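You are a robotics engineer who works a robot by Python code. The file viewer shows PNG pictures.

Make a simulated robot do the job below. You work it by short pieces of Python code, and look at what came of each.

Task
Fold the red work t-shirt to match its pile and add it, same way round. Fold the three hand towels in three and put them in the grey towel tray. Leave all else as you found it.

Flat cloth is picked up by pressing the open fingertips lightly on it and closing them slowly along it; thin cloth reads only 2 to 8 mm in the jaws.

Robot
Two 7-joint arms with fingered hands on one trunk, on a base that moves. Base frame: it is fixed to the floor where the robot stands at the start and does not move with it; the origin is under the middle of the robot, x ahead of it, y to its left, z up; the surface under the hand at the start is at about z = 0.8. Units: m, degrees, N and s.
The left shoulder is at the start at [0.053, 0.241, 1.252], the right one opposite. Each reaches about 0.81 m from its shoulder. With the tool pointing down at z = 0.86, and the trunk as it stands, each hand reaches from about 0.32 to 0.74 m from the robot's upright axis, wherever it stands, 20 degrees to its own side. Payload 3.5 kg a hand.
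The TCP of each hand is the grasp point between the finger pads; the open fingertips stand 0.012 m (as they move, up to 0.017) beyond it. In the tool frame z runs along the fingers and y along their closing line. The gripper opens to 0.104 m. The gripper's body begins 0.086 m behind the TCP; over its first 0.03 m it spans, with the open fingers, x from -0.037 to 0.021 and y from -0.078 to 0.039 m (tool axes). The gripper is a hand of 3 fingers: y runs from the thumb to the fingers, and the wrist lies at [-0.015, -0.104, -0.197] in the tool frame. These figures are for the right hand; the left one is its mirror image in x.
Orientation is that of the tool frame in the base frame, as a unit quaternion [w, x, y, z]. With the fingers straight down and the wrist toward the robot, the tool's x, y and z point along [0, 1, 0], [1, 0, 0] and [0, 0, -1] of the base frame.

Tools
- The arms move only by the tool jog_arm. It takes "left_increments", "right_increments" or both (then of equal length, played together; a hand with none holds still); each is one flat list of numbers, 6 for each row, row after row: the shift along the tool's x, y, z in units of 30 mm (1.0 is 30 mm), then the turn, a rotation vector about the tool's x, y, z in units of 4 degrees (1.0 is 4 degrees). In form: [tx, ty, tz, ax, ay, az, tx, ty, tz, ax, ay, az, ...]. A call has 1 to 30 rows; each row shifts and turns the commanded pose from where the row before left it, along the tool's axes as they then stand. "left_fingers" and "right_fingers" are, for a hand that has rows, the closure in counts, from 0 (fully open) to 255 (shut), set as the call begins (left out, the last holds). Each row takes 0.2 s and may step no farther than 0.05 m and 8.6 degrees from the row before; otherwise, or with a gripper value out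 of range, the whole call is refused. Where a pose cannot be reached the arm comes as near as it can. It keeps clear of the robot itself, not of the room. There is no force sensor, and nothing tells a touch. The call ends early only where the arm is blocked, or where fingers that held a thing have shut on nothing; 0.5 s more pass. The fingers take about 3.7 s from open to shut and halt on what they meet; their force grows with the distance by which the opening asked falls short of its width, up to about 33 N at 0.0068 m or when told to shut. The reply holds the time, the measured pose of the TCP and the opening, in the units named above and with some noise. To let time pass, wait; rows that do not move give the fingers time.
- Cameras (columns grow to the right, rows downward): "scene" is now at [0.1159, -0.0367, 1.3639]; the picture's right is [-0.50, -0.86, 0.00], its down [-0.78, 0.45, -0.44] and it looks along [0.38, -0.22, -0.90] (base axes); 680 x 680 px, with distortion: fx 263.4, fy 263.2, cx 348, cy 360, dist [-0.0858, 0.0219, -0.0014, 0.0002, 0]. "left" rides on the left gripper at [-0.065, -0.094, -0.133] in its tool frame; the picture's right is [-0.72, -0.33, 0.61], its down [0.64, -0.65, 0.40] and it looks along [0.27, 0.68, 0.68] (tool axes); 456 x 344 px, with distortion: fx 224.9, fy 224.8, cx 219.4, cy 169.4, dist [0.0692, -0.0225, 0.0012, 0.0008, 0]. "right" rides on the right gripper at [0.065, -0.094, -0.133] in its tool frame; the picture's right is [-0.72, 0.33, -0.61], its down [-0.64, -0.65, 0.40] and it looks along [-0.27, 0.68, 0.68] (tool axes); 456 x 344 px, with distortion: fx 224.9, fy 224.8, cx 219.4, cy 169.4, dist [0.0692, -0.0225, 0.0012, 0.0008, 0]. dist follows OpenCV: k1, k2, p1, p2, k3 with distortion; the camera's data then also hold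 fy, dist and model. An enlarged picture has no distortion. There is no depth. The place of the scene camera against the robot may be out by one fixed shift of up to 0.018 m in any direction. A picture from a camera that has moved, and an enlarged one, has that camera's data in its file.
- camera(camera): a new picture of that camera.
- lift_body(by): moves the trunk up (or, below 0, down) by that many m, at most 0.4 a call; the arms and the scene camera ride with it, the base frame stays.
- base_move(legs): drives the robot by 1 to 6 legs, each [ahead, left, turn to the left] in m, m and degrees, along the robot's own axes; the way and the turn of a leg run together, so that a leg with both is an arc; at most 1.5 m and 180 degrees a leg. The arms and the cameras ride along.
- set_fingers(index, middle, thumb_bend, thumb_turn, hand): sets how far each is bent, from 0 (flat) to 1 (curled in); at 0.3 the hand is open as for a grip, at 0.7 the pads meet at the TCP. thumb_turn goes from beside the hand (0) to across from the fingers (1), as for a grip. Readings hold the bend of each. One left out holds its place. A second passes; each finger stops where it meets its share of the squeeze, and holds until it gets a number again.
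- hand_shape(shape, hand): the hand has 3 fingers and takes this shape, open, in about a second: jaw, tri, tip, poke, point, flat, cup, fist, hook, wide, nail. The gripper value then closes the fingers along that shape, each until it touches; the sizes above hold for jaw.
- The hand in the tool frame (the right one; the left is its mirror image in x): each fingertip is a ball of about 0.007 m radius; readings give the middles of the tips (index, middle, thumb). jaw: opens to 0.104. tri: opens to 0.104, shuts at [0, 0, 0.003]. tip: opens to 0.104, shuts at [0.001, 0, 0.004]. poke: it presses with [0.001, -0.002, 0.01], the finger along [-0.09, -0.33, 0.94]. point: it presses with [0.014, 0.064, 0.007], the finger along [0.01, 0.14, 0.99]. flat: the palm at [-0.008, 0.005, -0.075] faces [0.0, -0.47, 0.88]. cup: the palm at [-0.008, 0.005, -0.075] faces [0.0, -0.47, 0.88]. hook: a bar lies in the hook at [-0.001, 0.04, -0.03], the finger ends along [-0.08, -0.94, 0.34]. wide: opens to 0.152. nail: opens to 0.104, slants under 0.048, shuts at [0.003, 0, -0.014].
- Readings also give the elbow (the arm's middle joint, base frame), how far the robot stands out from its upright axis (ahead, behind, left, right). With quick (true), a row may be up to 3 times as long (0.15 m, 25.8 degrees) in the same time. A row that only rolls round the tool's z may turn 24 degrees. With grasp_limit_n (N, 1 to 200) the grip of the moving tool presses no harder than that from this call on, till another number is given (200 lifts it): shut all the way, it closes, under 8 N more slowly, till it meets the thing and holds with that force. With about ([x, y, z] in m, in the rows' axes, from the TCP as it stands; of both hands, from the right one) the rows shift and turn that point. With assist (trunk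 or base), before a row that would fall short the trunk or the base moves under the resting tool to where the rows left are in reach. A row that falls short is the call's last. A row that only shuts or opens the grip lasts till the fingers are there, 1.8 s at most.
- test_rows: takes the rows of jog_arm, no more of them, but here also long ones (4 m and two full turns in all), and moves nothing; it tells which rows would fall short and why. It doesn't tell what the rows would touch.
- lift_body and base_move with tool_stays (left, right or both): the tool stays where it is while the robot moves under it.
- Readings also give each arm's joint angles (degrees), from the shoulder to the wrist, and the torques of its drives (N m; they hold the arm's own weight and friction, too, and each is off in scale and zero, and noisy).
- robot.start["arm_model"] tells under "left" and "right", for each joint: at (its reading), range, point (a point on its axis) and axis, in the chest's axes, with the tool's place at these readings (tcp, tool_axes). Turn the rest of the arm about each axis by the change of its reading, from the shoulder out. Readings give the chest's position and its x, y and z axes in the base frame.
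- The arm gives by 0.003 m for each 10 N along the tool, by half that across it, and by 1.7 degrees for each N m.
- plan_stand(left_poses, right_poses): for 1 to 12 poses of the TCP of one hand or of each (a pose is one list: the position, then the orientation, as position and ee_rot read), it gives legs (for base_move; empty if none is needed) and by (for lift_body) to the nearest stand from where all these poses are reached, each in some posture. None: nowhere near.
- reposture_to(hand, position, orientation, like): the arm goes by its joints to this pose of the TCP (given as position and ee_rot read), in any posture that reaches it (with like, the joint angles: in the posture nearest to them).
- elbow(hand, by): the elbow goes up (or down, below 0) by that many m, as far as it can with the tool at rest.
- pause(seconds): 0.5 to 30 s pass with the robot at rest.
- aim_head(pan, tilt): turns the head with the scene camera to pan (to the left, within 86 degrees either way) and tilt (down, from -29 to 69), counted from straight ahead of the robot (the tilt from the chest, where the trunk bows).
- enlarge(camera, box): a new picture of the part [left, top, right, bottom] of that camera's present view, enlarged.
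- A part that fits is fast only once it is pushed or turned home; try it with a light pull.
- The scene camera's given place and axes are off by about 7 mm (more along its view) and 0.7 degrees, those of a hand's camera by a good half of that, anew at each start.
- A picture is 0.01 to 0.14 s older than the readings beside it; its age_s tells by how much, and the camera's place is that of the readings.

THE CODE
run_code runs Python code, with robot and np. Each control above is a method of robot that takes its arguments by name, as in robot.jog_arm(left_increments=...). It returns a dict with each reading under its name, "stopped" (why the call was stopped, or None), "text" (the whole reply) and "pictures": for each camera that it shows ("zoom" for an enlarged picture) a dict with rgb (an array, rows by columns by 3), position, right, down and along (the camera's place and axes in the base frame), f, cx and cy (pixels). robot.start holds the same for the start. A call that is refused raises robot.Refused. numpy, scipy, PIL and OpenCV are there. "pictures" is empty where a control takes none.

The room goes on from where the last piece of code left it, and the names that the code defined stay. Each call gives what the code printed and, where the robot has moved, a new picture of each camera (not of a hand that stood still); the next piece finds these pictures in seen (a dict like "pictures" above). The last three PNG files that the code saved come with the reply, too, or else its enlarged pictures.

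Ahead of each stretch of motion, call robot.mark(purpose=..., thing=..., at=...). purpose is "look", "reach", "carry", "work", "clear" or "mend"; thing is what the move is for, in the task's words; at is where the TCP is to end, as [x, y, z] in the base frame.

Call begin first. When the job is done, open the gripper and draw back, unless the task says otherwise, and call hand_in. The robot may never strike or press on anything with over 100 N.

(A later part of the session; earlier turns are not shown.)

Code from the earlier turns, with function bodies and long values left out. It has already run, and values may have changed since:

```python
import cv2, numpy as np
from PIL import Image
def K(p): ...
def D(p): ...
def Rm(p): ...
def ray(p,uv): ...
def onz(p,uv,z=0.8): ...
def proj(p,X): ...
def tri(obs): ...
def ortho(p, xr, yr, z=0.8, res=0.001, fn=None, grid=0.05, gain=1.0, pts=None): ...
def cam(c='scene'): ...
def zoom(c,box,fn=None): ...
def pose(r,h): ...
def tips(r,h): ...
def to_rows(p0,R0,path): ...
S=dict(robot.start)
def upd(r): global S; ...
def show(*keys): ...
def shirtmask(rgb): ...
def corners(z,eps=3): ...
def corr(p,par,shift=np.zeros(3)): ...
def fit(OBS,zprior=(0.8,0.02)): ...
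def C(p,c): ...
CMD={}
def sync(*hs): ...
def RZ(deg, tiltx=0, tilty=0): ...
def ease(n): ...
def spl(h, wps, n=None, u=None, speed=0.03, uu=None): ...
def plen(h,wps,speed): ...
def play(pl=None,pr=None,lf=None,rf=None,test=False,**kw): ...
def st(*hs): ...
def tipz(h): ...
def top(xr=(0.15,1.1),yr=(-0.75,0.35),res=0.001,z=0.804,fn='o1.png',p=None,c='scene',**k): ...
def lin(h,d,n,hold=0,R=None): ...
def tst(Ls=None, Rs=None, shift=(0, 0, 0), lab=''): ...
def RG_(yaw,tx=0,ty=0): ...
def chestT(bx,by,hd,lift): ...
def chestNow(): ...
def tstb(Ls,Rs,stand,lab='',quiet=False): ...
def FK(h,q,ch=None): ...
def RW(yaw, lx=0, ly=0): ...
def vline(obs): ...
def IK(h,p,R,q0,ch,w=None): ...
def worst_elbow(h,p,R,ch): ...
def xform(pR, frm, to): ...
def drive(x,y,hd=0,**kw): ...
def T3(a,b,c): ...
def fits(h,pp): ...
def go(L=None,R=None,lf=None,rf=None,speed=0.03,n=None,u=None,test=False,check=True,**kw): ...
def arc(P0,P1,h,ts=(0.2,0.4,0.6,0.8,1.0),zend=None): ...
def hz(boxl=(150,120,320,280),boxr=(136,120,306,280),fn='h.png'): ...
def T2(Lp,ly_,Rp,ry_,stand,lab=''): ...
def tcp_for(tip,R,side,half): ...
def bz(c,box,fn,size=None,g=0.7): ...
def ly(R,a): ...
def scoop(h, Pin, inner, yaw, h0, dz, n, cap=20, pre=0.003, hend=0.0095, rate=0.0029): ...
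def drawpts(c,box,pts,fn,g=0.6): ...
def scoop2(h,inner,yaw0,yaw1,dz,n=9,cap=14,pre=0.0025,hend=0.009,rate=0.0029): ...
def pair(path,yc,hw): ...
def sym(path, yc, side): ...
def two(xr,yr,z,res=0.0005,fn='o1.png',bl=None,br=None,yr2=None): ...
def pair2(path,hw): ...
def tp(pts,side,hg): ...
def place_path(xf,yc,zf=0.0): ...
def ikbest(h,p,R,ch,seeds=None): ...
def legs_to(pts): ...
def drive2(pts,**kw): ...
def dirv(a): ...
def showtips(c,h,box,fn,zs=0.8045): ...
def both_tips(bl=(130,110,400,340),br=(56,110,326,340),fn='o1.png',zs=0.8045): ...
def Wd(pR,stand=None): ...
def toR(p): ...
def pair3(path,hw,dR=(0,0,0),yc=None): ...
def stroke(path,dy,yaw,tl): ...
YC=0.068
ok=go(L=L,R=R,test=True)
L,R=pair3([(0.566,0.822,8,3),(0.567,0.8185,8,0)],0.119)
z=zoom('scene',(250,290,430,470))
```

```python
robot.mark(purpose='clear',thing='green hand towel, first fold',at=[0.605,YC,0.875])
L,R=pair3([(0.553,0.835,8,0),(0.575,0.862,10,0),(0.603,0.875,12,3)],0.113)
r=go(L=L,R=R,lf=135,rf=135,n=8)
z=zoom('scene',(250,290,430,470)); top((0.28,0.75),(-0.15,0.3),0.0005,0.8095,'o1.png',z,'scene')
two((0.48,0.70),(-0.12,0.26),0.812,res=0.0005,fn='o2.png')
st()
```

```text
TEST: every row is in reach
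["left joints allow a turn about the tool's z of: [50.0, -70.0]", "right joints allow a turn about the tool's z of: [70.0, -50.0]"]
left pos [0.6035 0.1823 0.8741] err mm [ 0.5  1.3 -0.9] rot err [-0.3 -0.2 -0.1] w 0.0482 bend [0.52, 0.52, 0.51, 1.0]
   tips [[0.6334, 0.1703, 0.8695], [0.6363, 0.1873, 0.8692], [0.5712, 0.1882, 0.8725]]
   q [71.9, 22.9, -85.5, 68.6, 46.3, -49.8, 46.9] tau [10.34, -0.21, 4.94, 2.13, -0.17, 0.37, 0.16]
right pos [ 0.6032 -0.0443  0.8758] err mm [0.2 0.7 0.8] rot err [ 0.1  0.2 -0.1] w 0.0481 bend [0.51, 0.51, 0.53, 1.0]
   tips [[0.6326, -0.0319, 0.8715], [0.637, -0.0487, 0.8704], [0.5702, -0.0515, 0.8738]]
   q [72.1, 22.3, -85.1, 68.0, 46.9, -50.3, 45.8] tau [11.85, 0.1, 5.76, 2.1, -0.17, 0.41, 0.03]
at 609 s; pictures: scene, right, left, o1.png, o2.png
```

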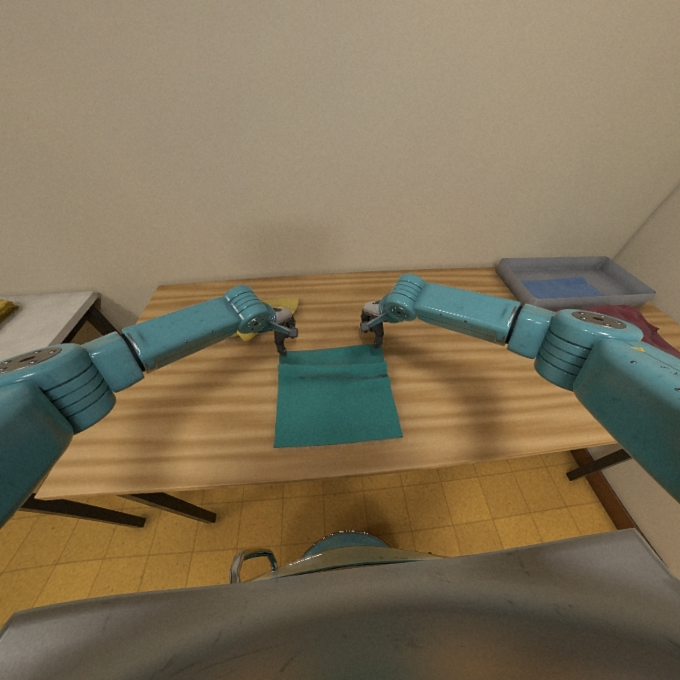

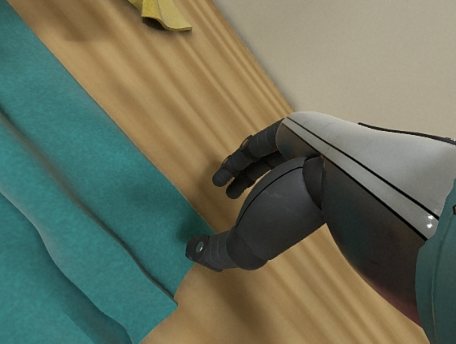

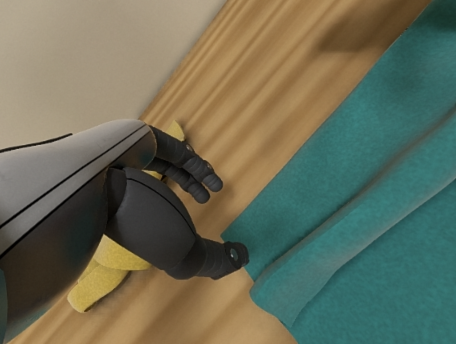

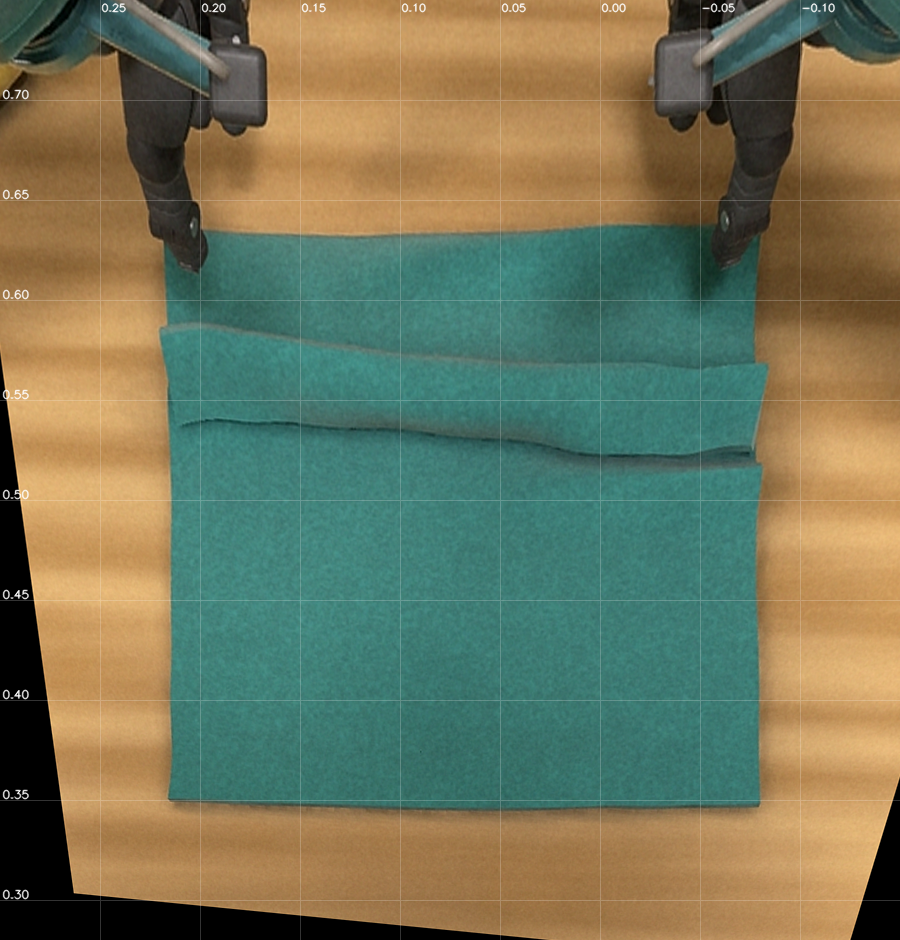

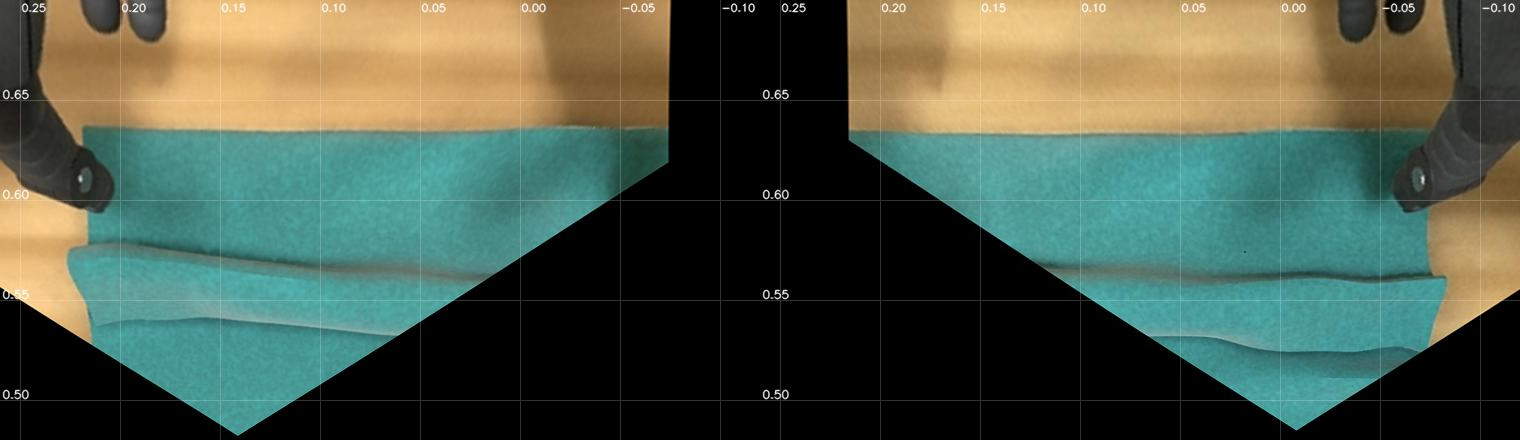

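```python
YC=0.0705
t=tips(S,'left'); hg=np.linalg.norm((t[0]+t[1])/2-t[2])/2; print(hg)
tl=np.degrees(np.arcsin(0.009/(2*hg)))
L=tp([(0.594,YC+0.118,0.835,-10,tl),(0.594,YC+0.118,0.8135,-10,tl)],'t',hg)
R=tp([(0.594,YC-0.118,0.835,10,tl),(0.594,YC-0.118,0.8135,10,tl)],'t',hg)
robot.mark(purpose='reach',thing='green hand towel, crease of the first fold',at=list(np.round(L[-1][0],3)))
r=go(L=L,R=R,n=7)
st(); hz((150,110,330,290),(126,110,306,290),'o1.png')
```

```text
0.03222165420955296
TEST: every row is in reach
["left joints allow a turn about the tool's z of: [10.0, -30.0]", "right joints allow a turn about the tool's z of: [30.0, -10.0]"]
left pos [0.6274 0.1839 0.8152] err mm [1.5 1.  1.9] rot err [-0.4 -0.4  0.2] w 0.0482 bend [0.52, 0.52, 0.52, 1.0]
   tips [[0.6571, 0.173, 0.8078], [0.6596, 0.19, 0.8077], [0.5949, 0.1889, 0.8164]]
   q [69.0, 8.0, -83.3, 36.6, 57.0, -42.4, 28.7] tau [9.58, -1.22, 2.42, 1.77, 0.06, 0.27, 0.12]
right pos [ 0.6262 -0.0417  0.8155] err mm [0.3 0.2 2.2] rot err [-0.3 -0.  -0.2] w 0.0482 bend [0.51, 0.51, 0.53, 1.0]
   tips [[0.6555, -0.0304, 0.8086], [0.6594, -0.0474, 0.8076], [0.593, -0.0479, 0.8163]]
   q [69.0, 6.7, -83.1, 35.6, 56.5, -42.9, 28.5] tau [11.12, -0.24, 2.33, 2.17, -0.04, 0.22, 0.05]
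at 611 s; pictures: scene, right, left, o1.png
```

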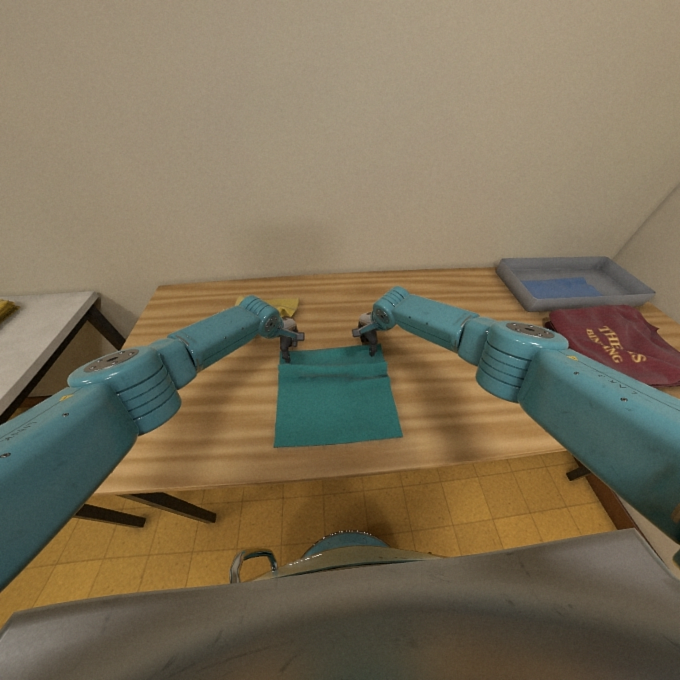

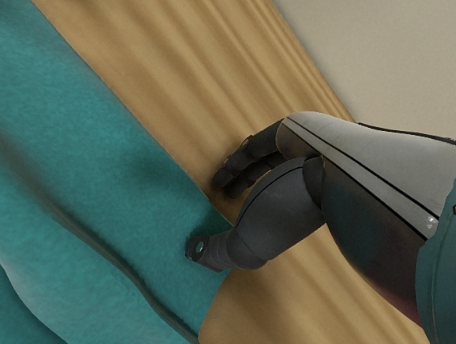

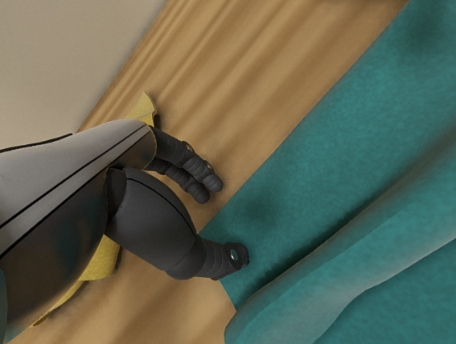

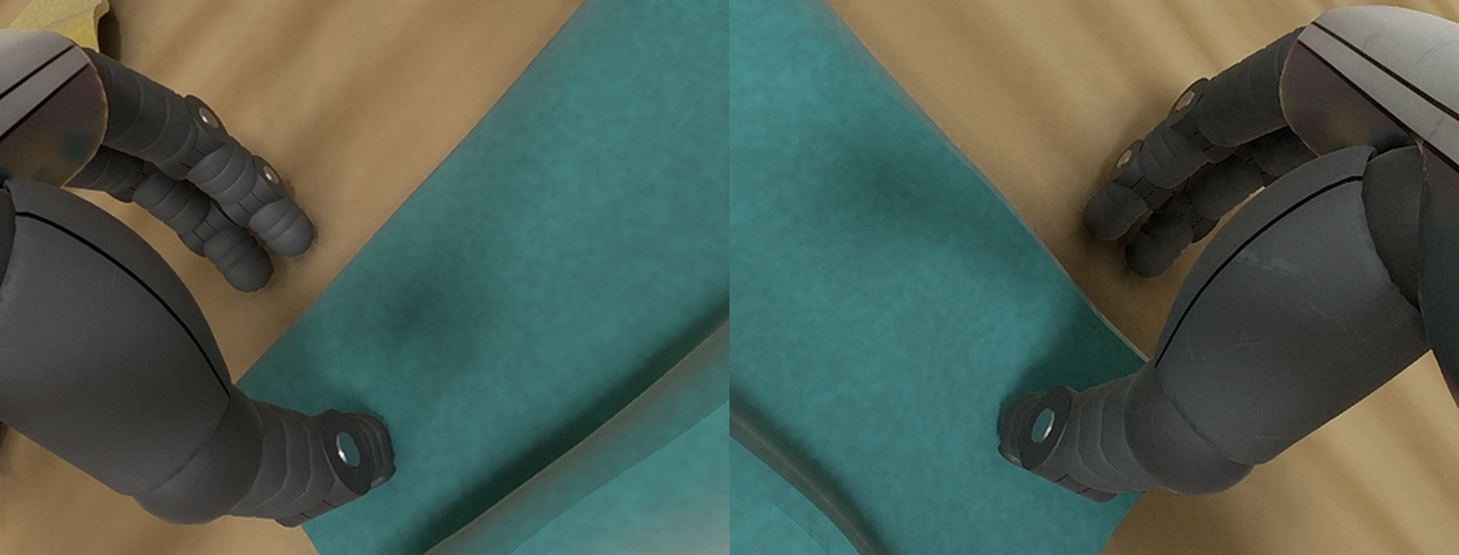

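```python
for cap in (22,18,14,11):
    pl=scoop2('left','t',-10,-10,0.009,n=11,cap=cap,pre=0.003,hend=0.0105); pr=scoop2('right','t',10,10,0.009,n=11,cap=cap,pre=0.003,hend=0.0105)
    if play(pl,pr,test=True): break
print(cap)
r=play(pl,pr,255,255)
print(S['left_bend'],S['right_bend'],S['left_grip_width'],S['right_grip_width'])
hz((150,110,330,290),(126,110,306,290),'o1.png')
robot.mark(purpose='work',thing='green hand towel, second fold',at=[0.585,YC,0.87])
xl=CMD['left'][0]; xr=CMD['right'][0]; print(xl,xr)
r=go(L=[(xl+[-0.012,0,0.055],RW(-10,0,5))],R=[(xr+[-0.012,0,0.055],RW(10,0,5))],n=5)
bz('scene',(265,315,415,455),'o2.png',size=(1125,1050))
hz((150,110,360,320),(96,110,306,320),'o3.png')
```

```text
TEST: left hand would fall short: row 7 (row 7: the arm is stretched; short by 0.001 m and 4.0 degrees; the last pose is in reach with the trunk moved by -0.1 m; with assist the robot looks for a place from which the rows are in reach) | right hand would fall short: row 7 (row 7: the arm is stretched; short by 0.001 m and 3.0 degrees; the last pose is in reach with the trunk moved by -0.1 m; with assist the robot looks for a place from which the rows are in reach)
TEST: every row is in reach
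18
["left joints allow a turn about the tool's z of: [0.0, -20.0]", "right joints allow a turn about the tool's z of: [20.0, 0.0]"]
[0.69, 0.7, 0.68, 1.0] [0.7, 0.71, 0.7, 1.0] 0.0 0.0
[0.6058 0.187  0.8138] [ 0.6039 -0.046   0.8137]
TEST: every row is in reach
["left joints allow a turn about the tool's z of: [60.0, -70.0]", "right joints allow a turn about the tool's z of: [70.0, -60.0]"]
at 616 s; pictures: scene, right, left, o1.png, o2.png, o3.png
```

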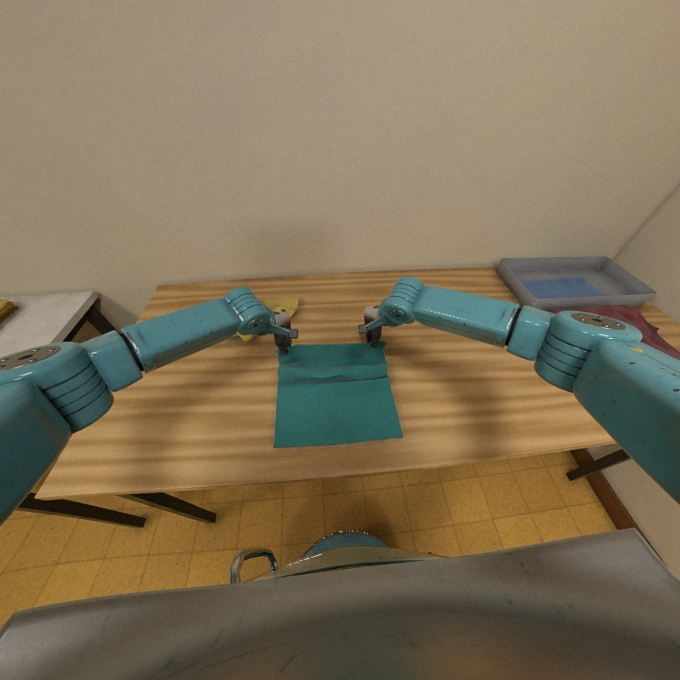

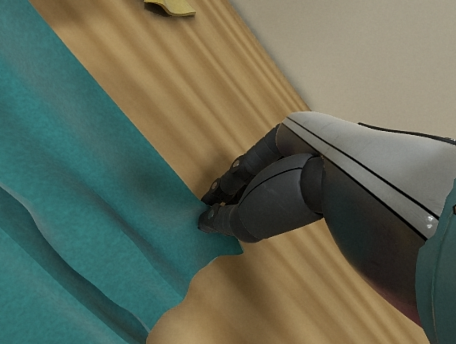

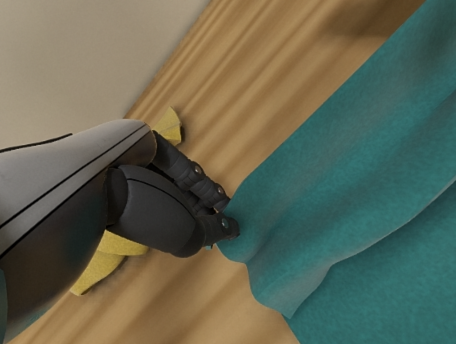

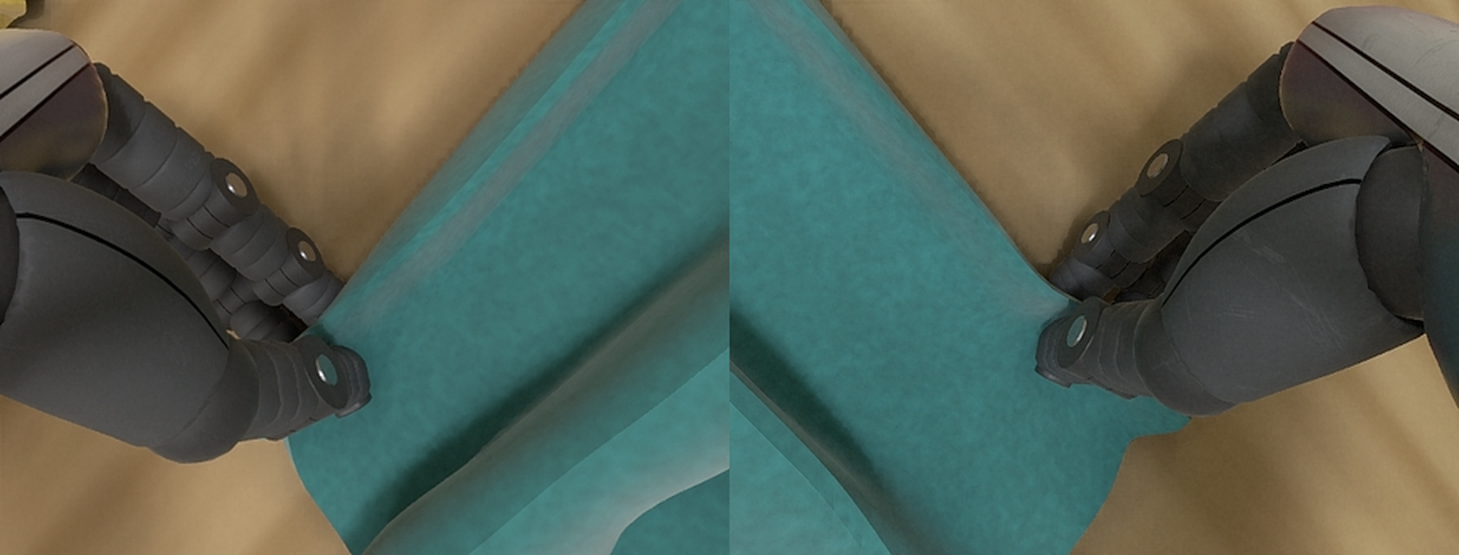

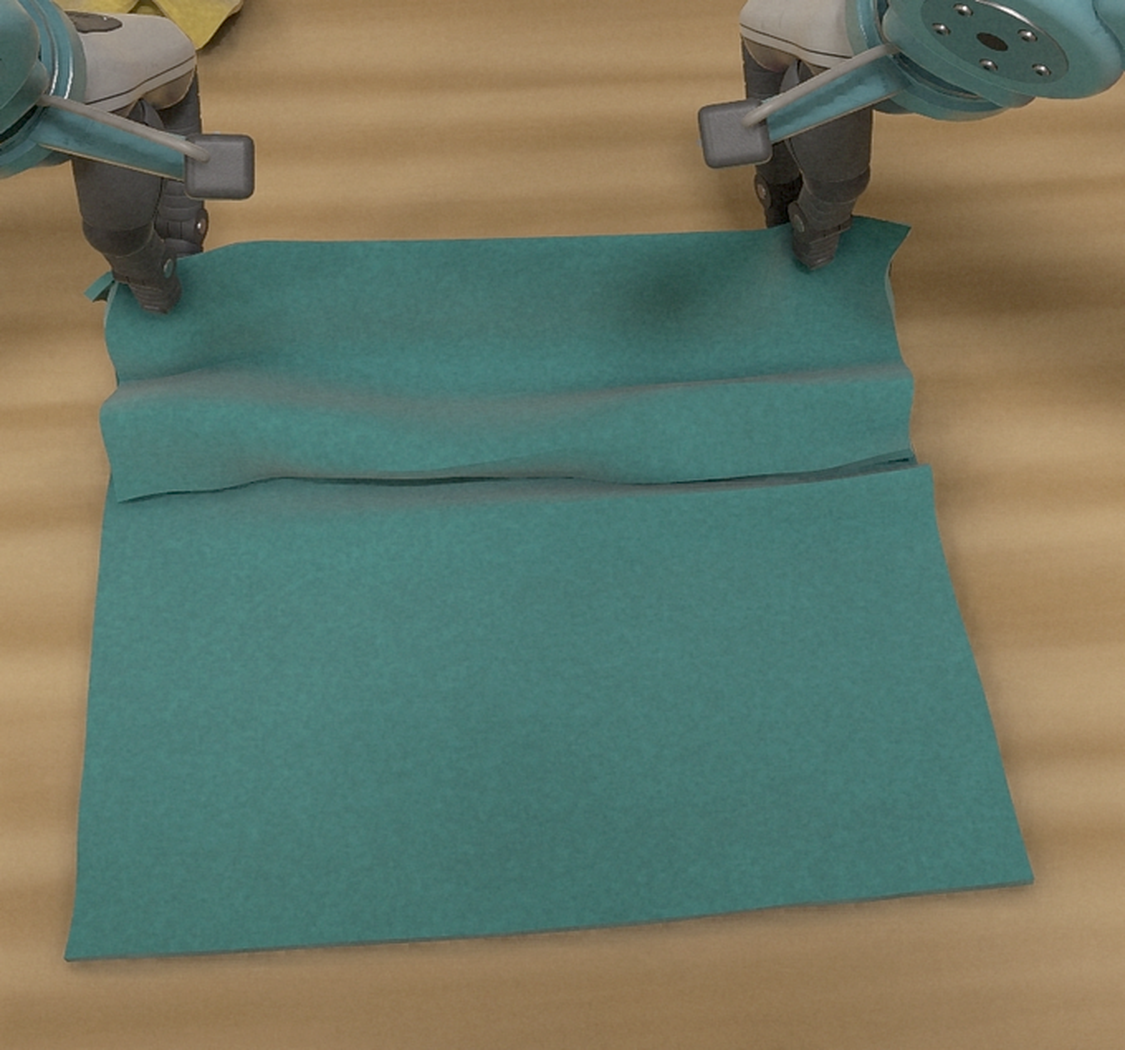

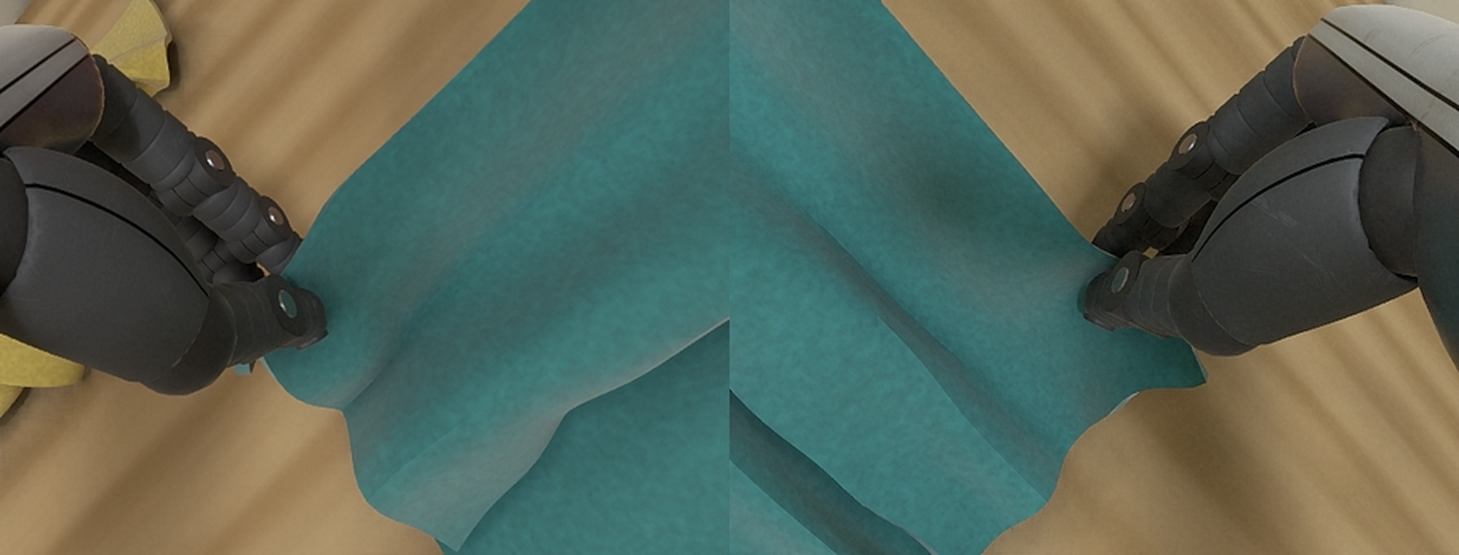

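```python
L,R=pair3([(0.565,0.915,10,5),(0.505,0.962,12,6)],0.1165)
r=go(L=L,R=R,speed=0.02)
bz('scene',(250,310,430,470),'o1.png',size=(1170,1040))
a=cam('left')['rgb']; b=cam('right')['rgb']
Image.fromarray(np.clip((np.hstack([a,b])/255.)**0.7*255,0,255).astype(np.uint8)).resize((1824,688),Image.LANCZOS).save('o2.png')
```

```text
TEST: every row is in reach
["left joints allow a turn about the tool's z of: [120.0, -140.0]", "right joints allow a turn about the tool's z of: [130.0, -120.0]"]
at 619 s; pictures: scene, right, left, o1.png, o2.png
```

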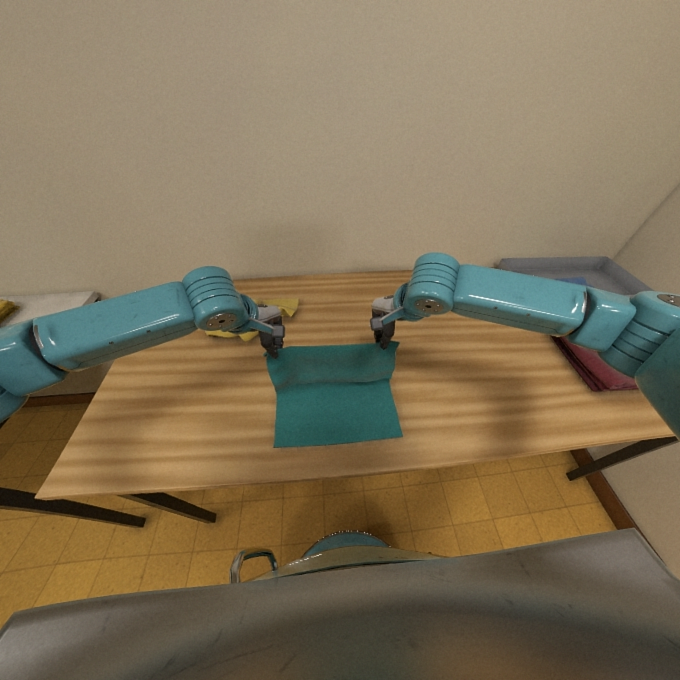

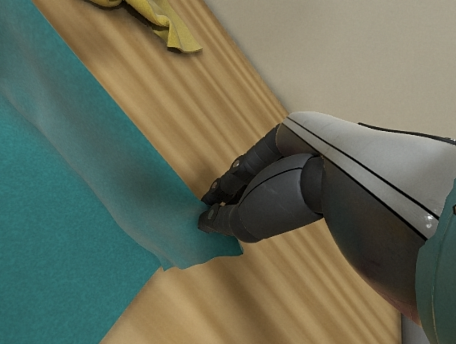

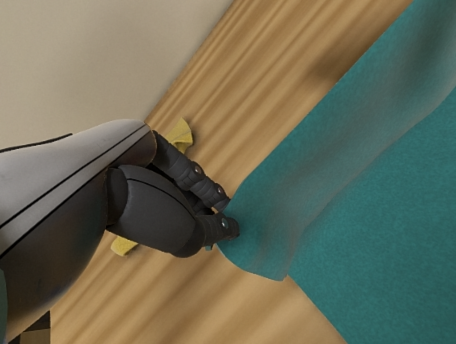

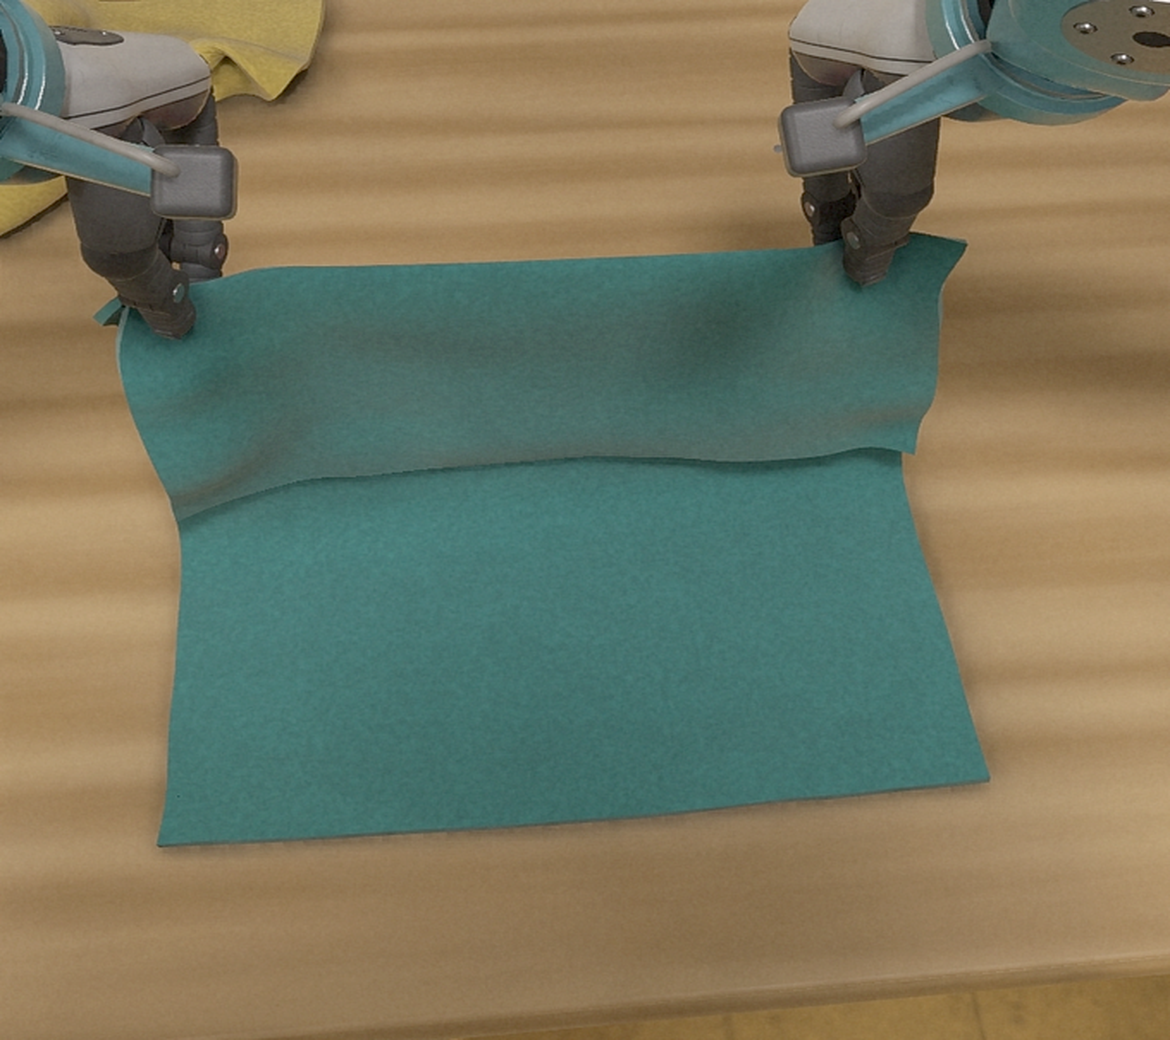

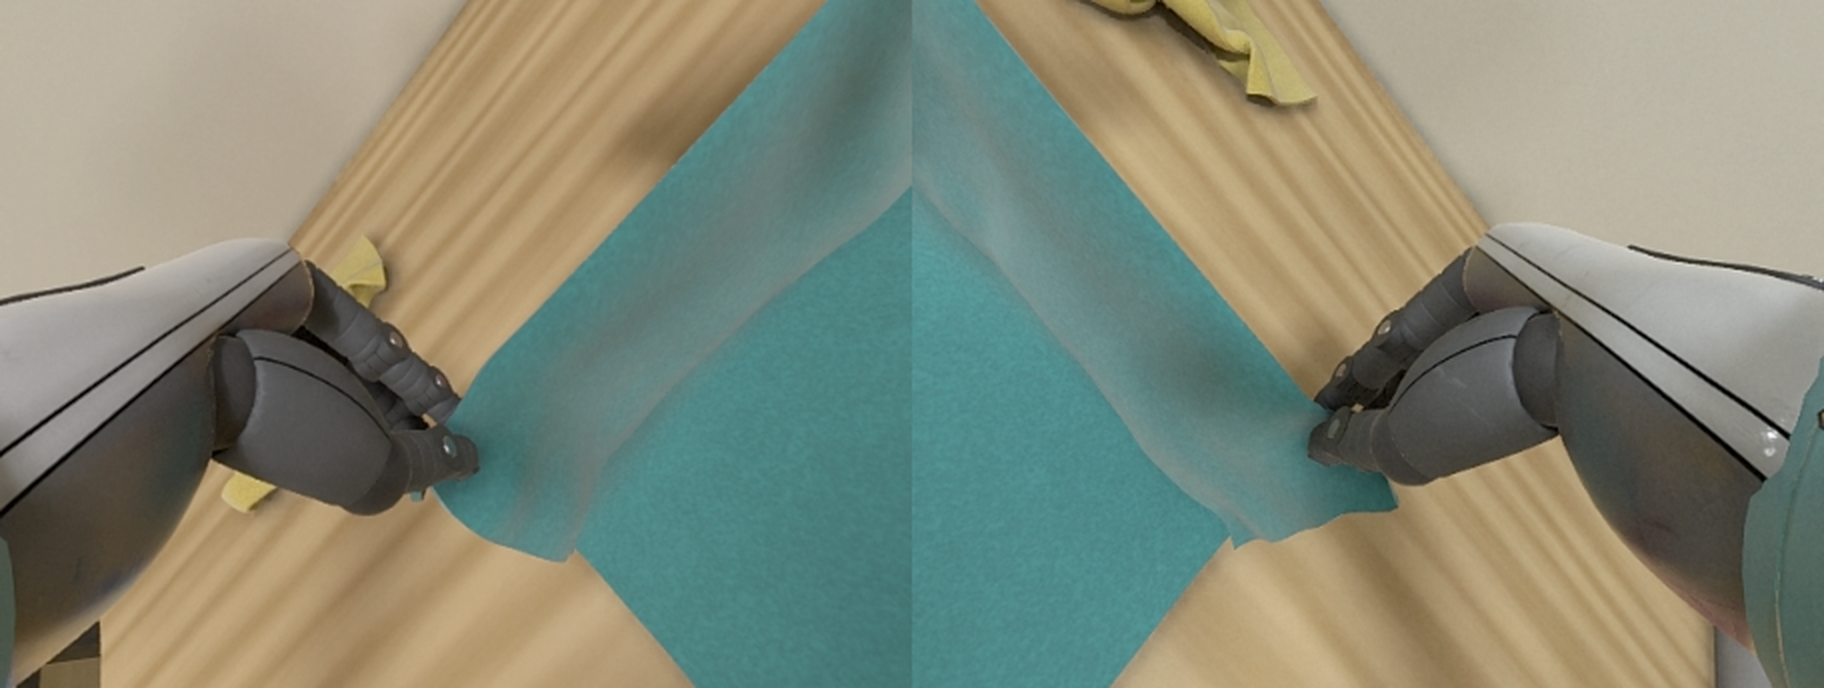

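```python
L,R=pair3([(0.468,0.937,12,4),(0.425,0.905,12,0),(0.39,0.87,12,-6),(0.372,0.847,12,-10)],0.1165)
robot.mark(purpose='work',thing='green hand towel, second fold',at=[0.372,YC,0.847])
r=go(L=L,R=R,speed=0.018)
z=zoom('scene',(250,340,430,490)); top((0.28,0.6),(-0.15,0.3),0.0005,0.812,'o1.png',z,'scene')
two((0.30,0.55),(-0.12,0.26),0.815,res=0.0005,fn='o2.png')
a=cam('left')['rgb']; b=cam('right')['rgb']
Image.fromarray(np.clip((np.hstack([a,b])/255.)**0.7*255,0,255).astype(np.uint8)).resize((1824,688),Image.LANCZOS).save('o3.png')
```

```text
TEST: every row is in reach
["left joints allow a turn about the tool's z of: [80.0, -80.0]", "right joints allow a turn about the tool's z of: [80.0, -80.0]"]
at 621 s; pictures: scene, right, left, o1.png, o2.png, o3.png
```

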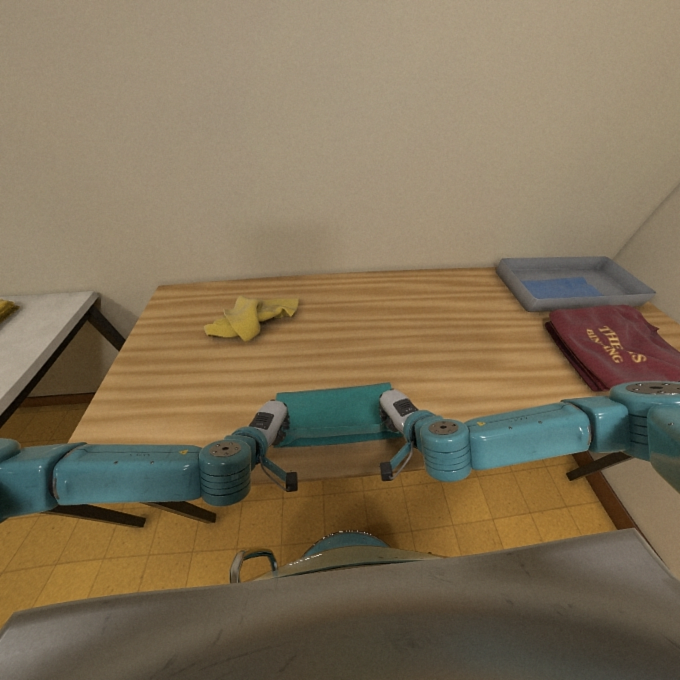

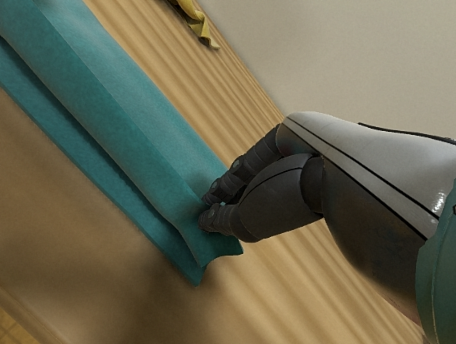

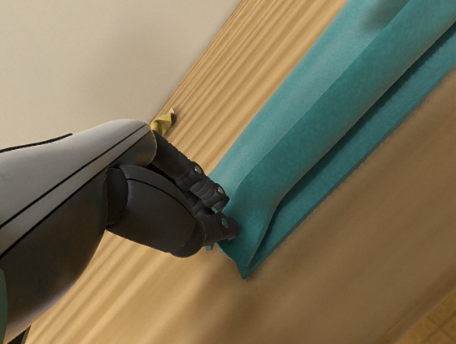

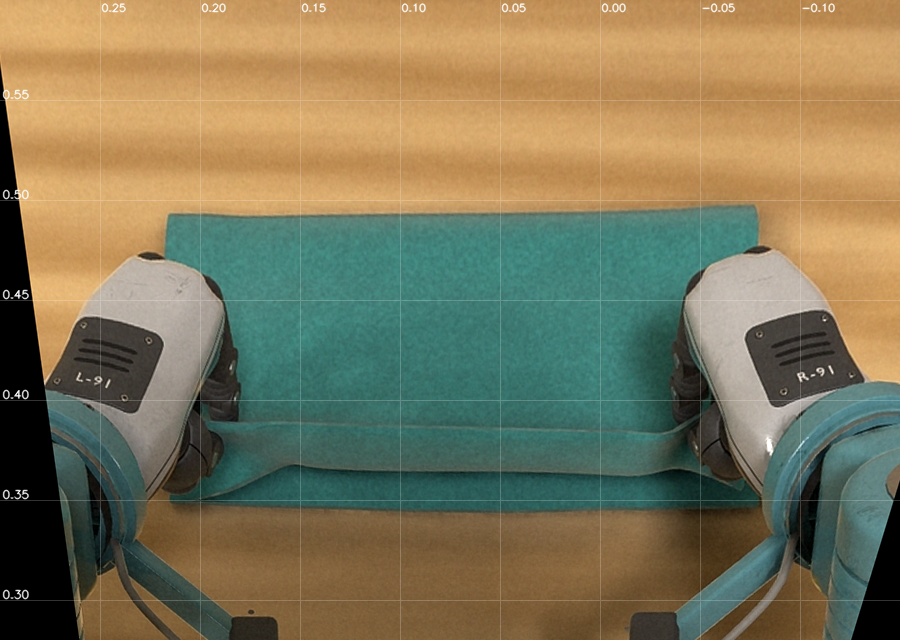

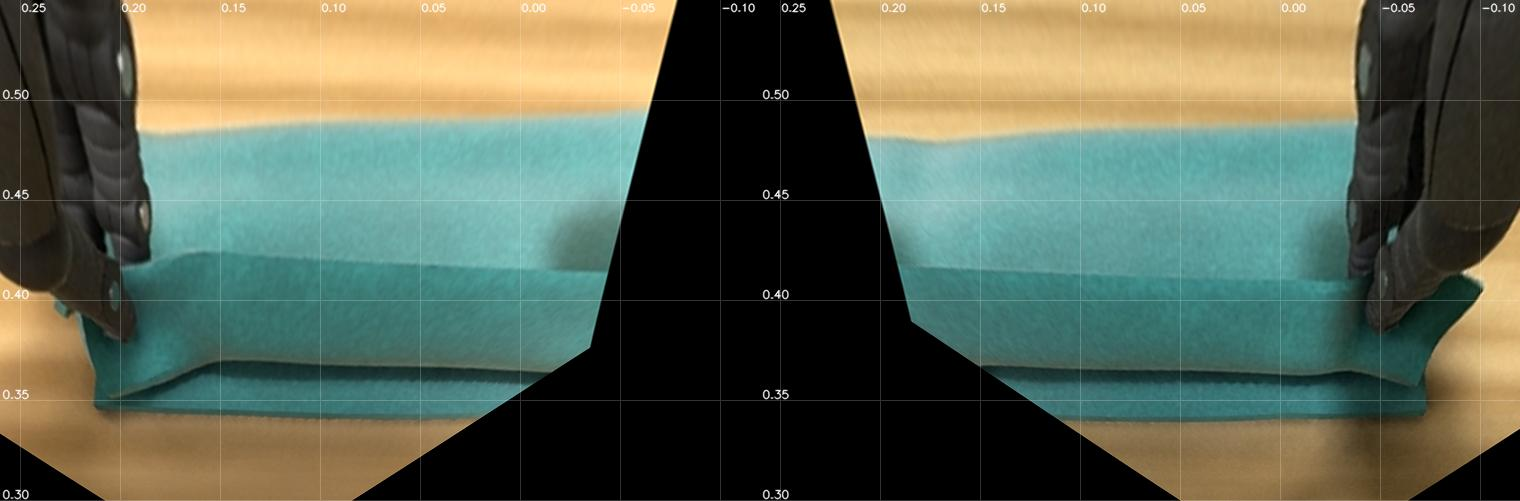

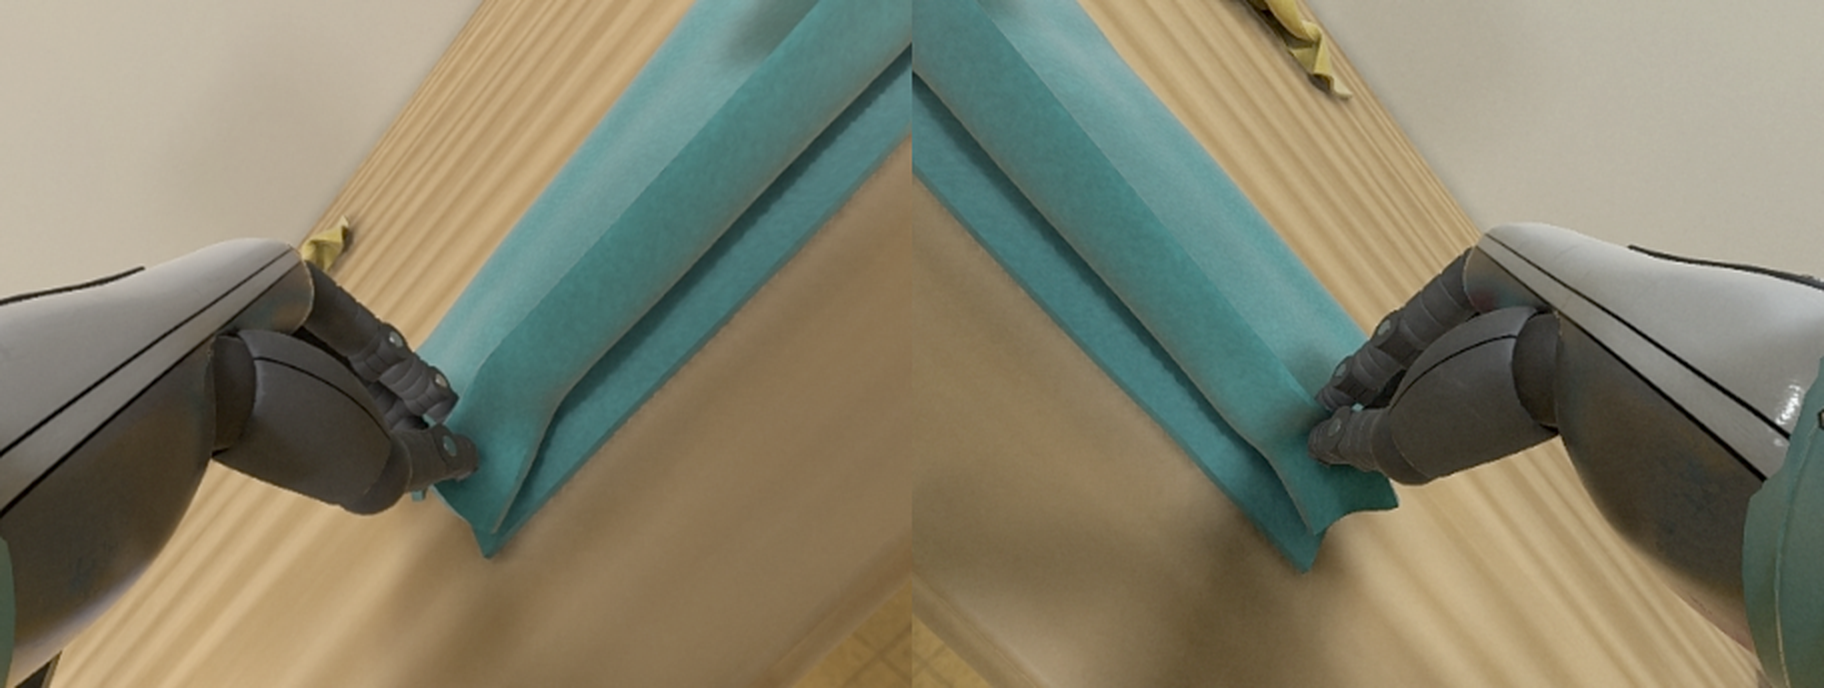

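```python
robot.mark(purpose='clear',thing='green hand towel, second fold',at=[0.45,YC,0.89])
L,R=pair3([(0.357,0.85,12,-8)],0.1165)
r=go(L=L,R=R,lf=135,rf=135,n=7,check=False)
L,R=pair3([(0.36,0.878,12,-5),(0.41,0.895,12,0),(0.455,0.885,12,6)],0.11)
r=go(L=L,R=R,n=8)
z=zoom('scene',(250,340,430,490)); top((0.28,0.6),(-0.15,0.3),0.0005,0.814,'o1.png',z,'scene')
bz('scene',(255,360,425,470),'o2.png',size=(1360,880))
```

```text
["left joints allow a turn about the tool's z of: [80.0, -50.0]", "right joints allow a turn about the tool's z of: [50.0, -80.0]"]
TEST: every row is in reach
["left joints allow a turn about the tool's z of: [160.0, -130.0]", "right joints allow a turn about the tool's z of: [140.0, -160.0]"]
at 626 s; pictures: scene, right, left, o1.png, o2.png
```

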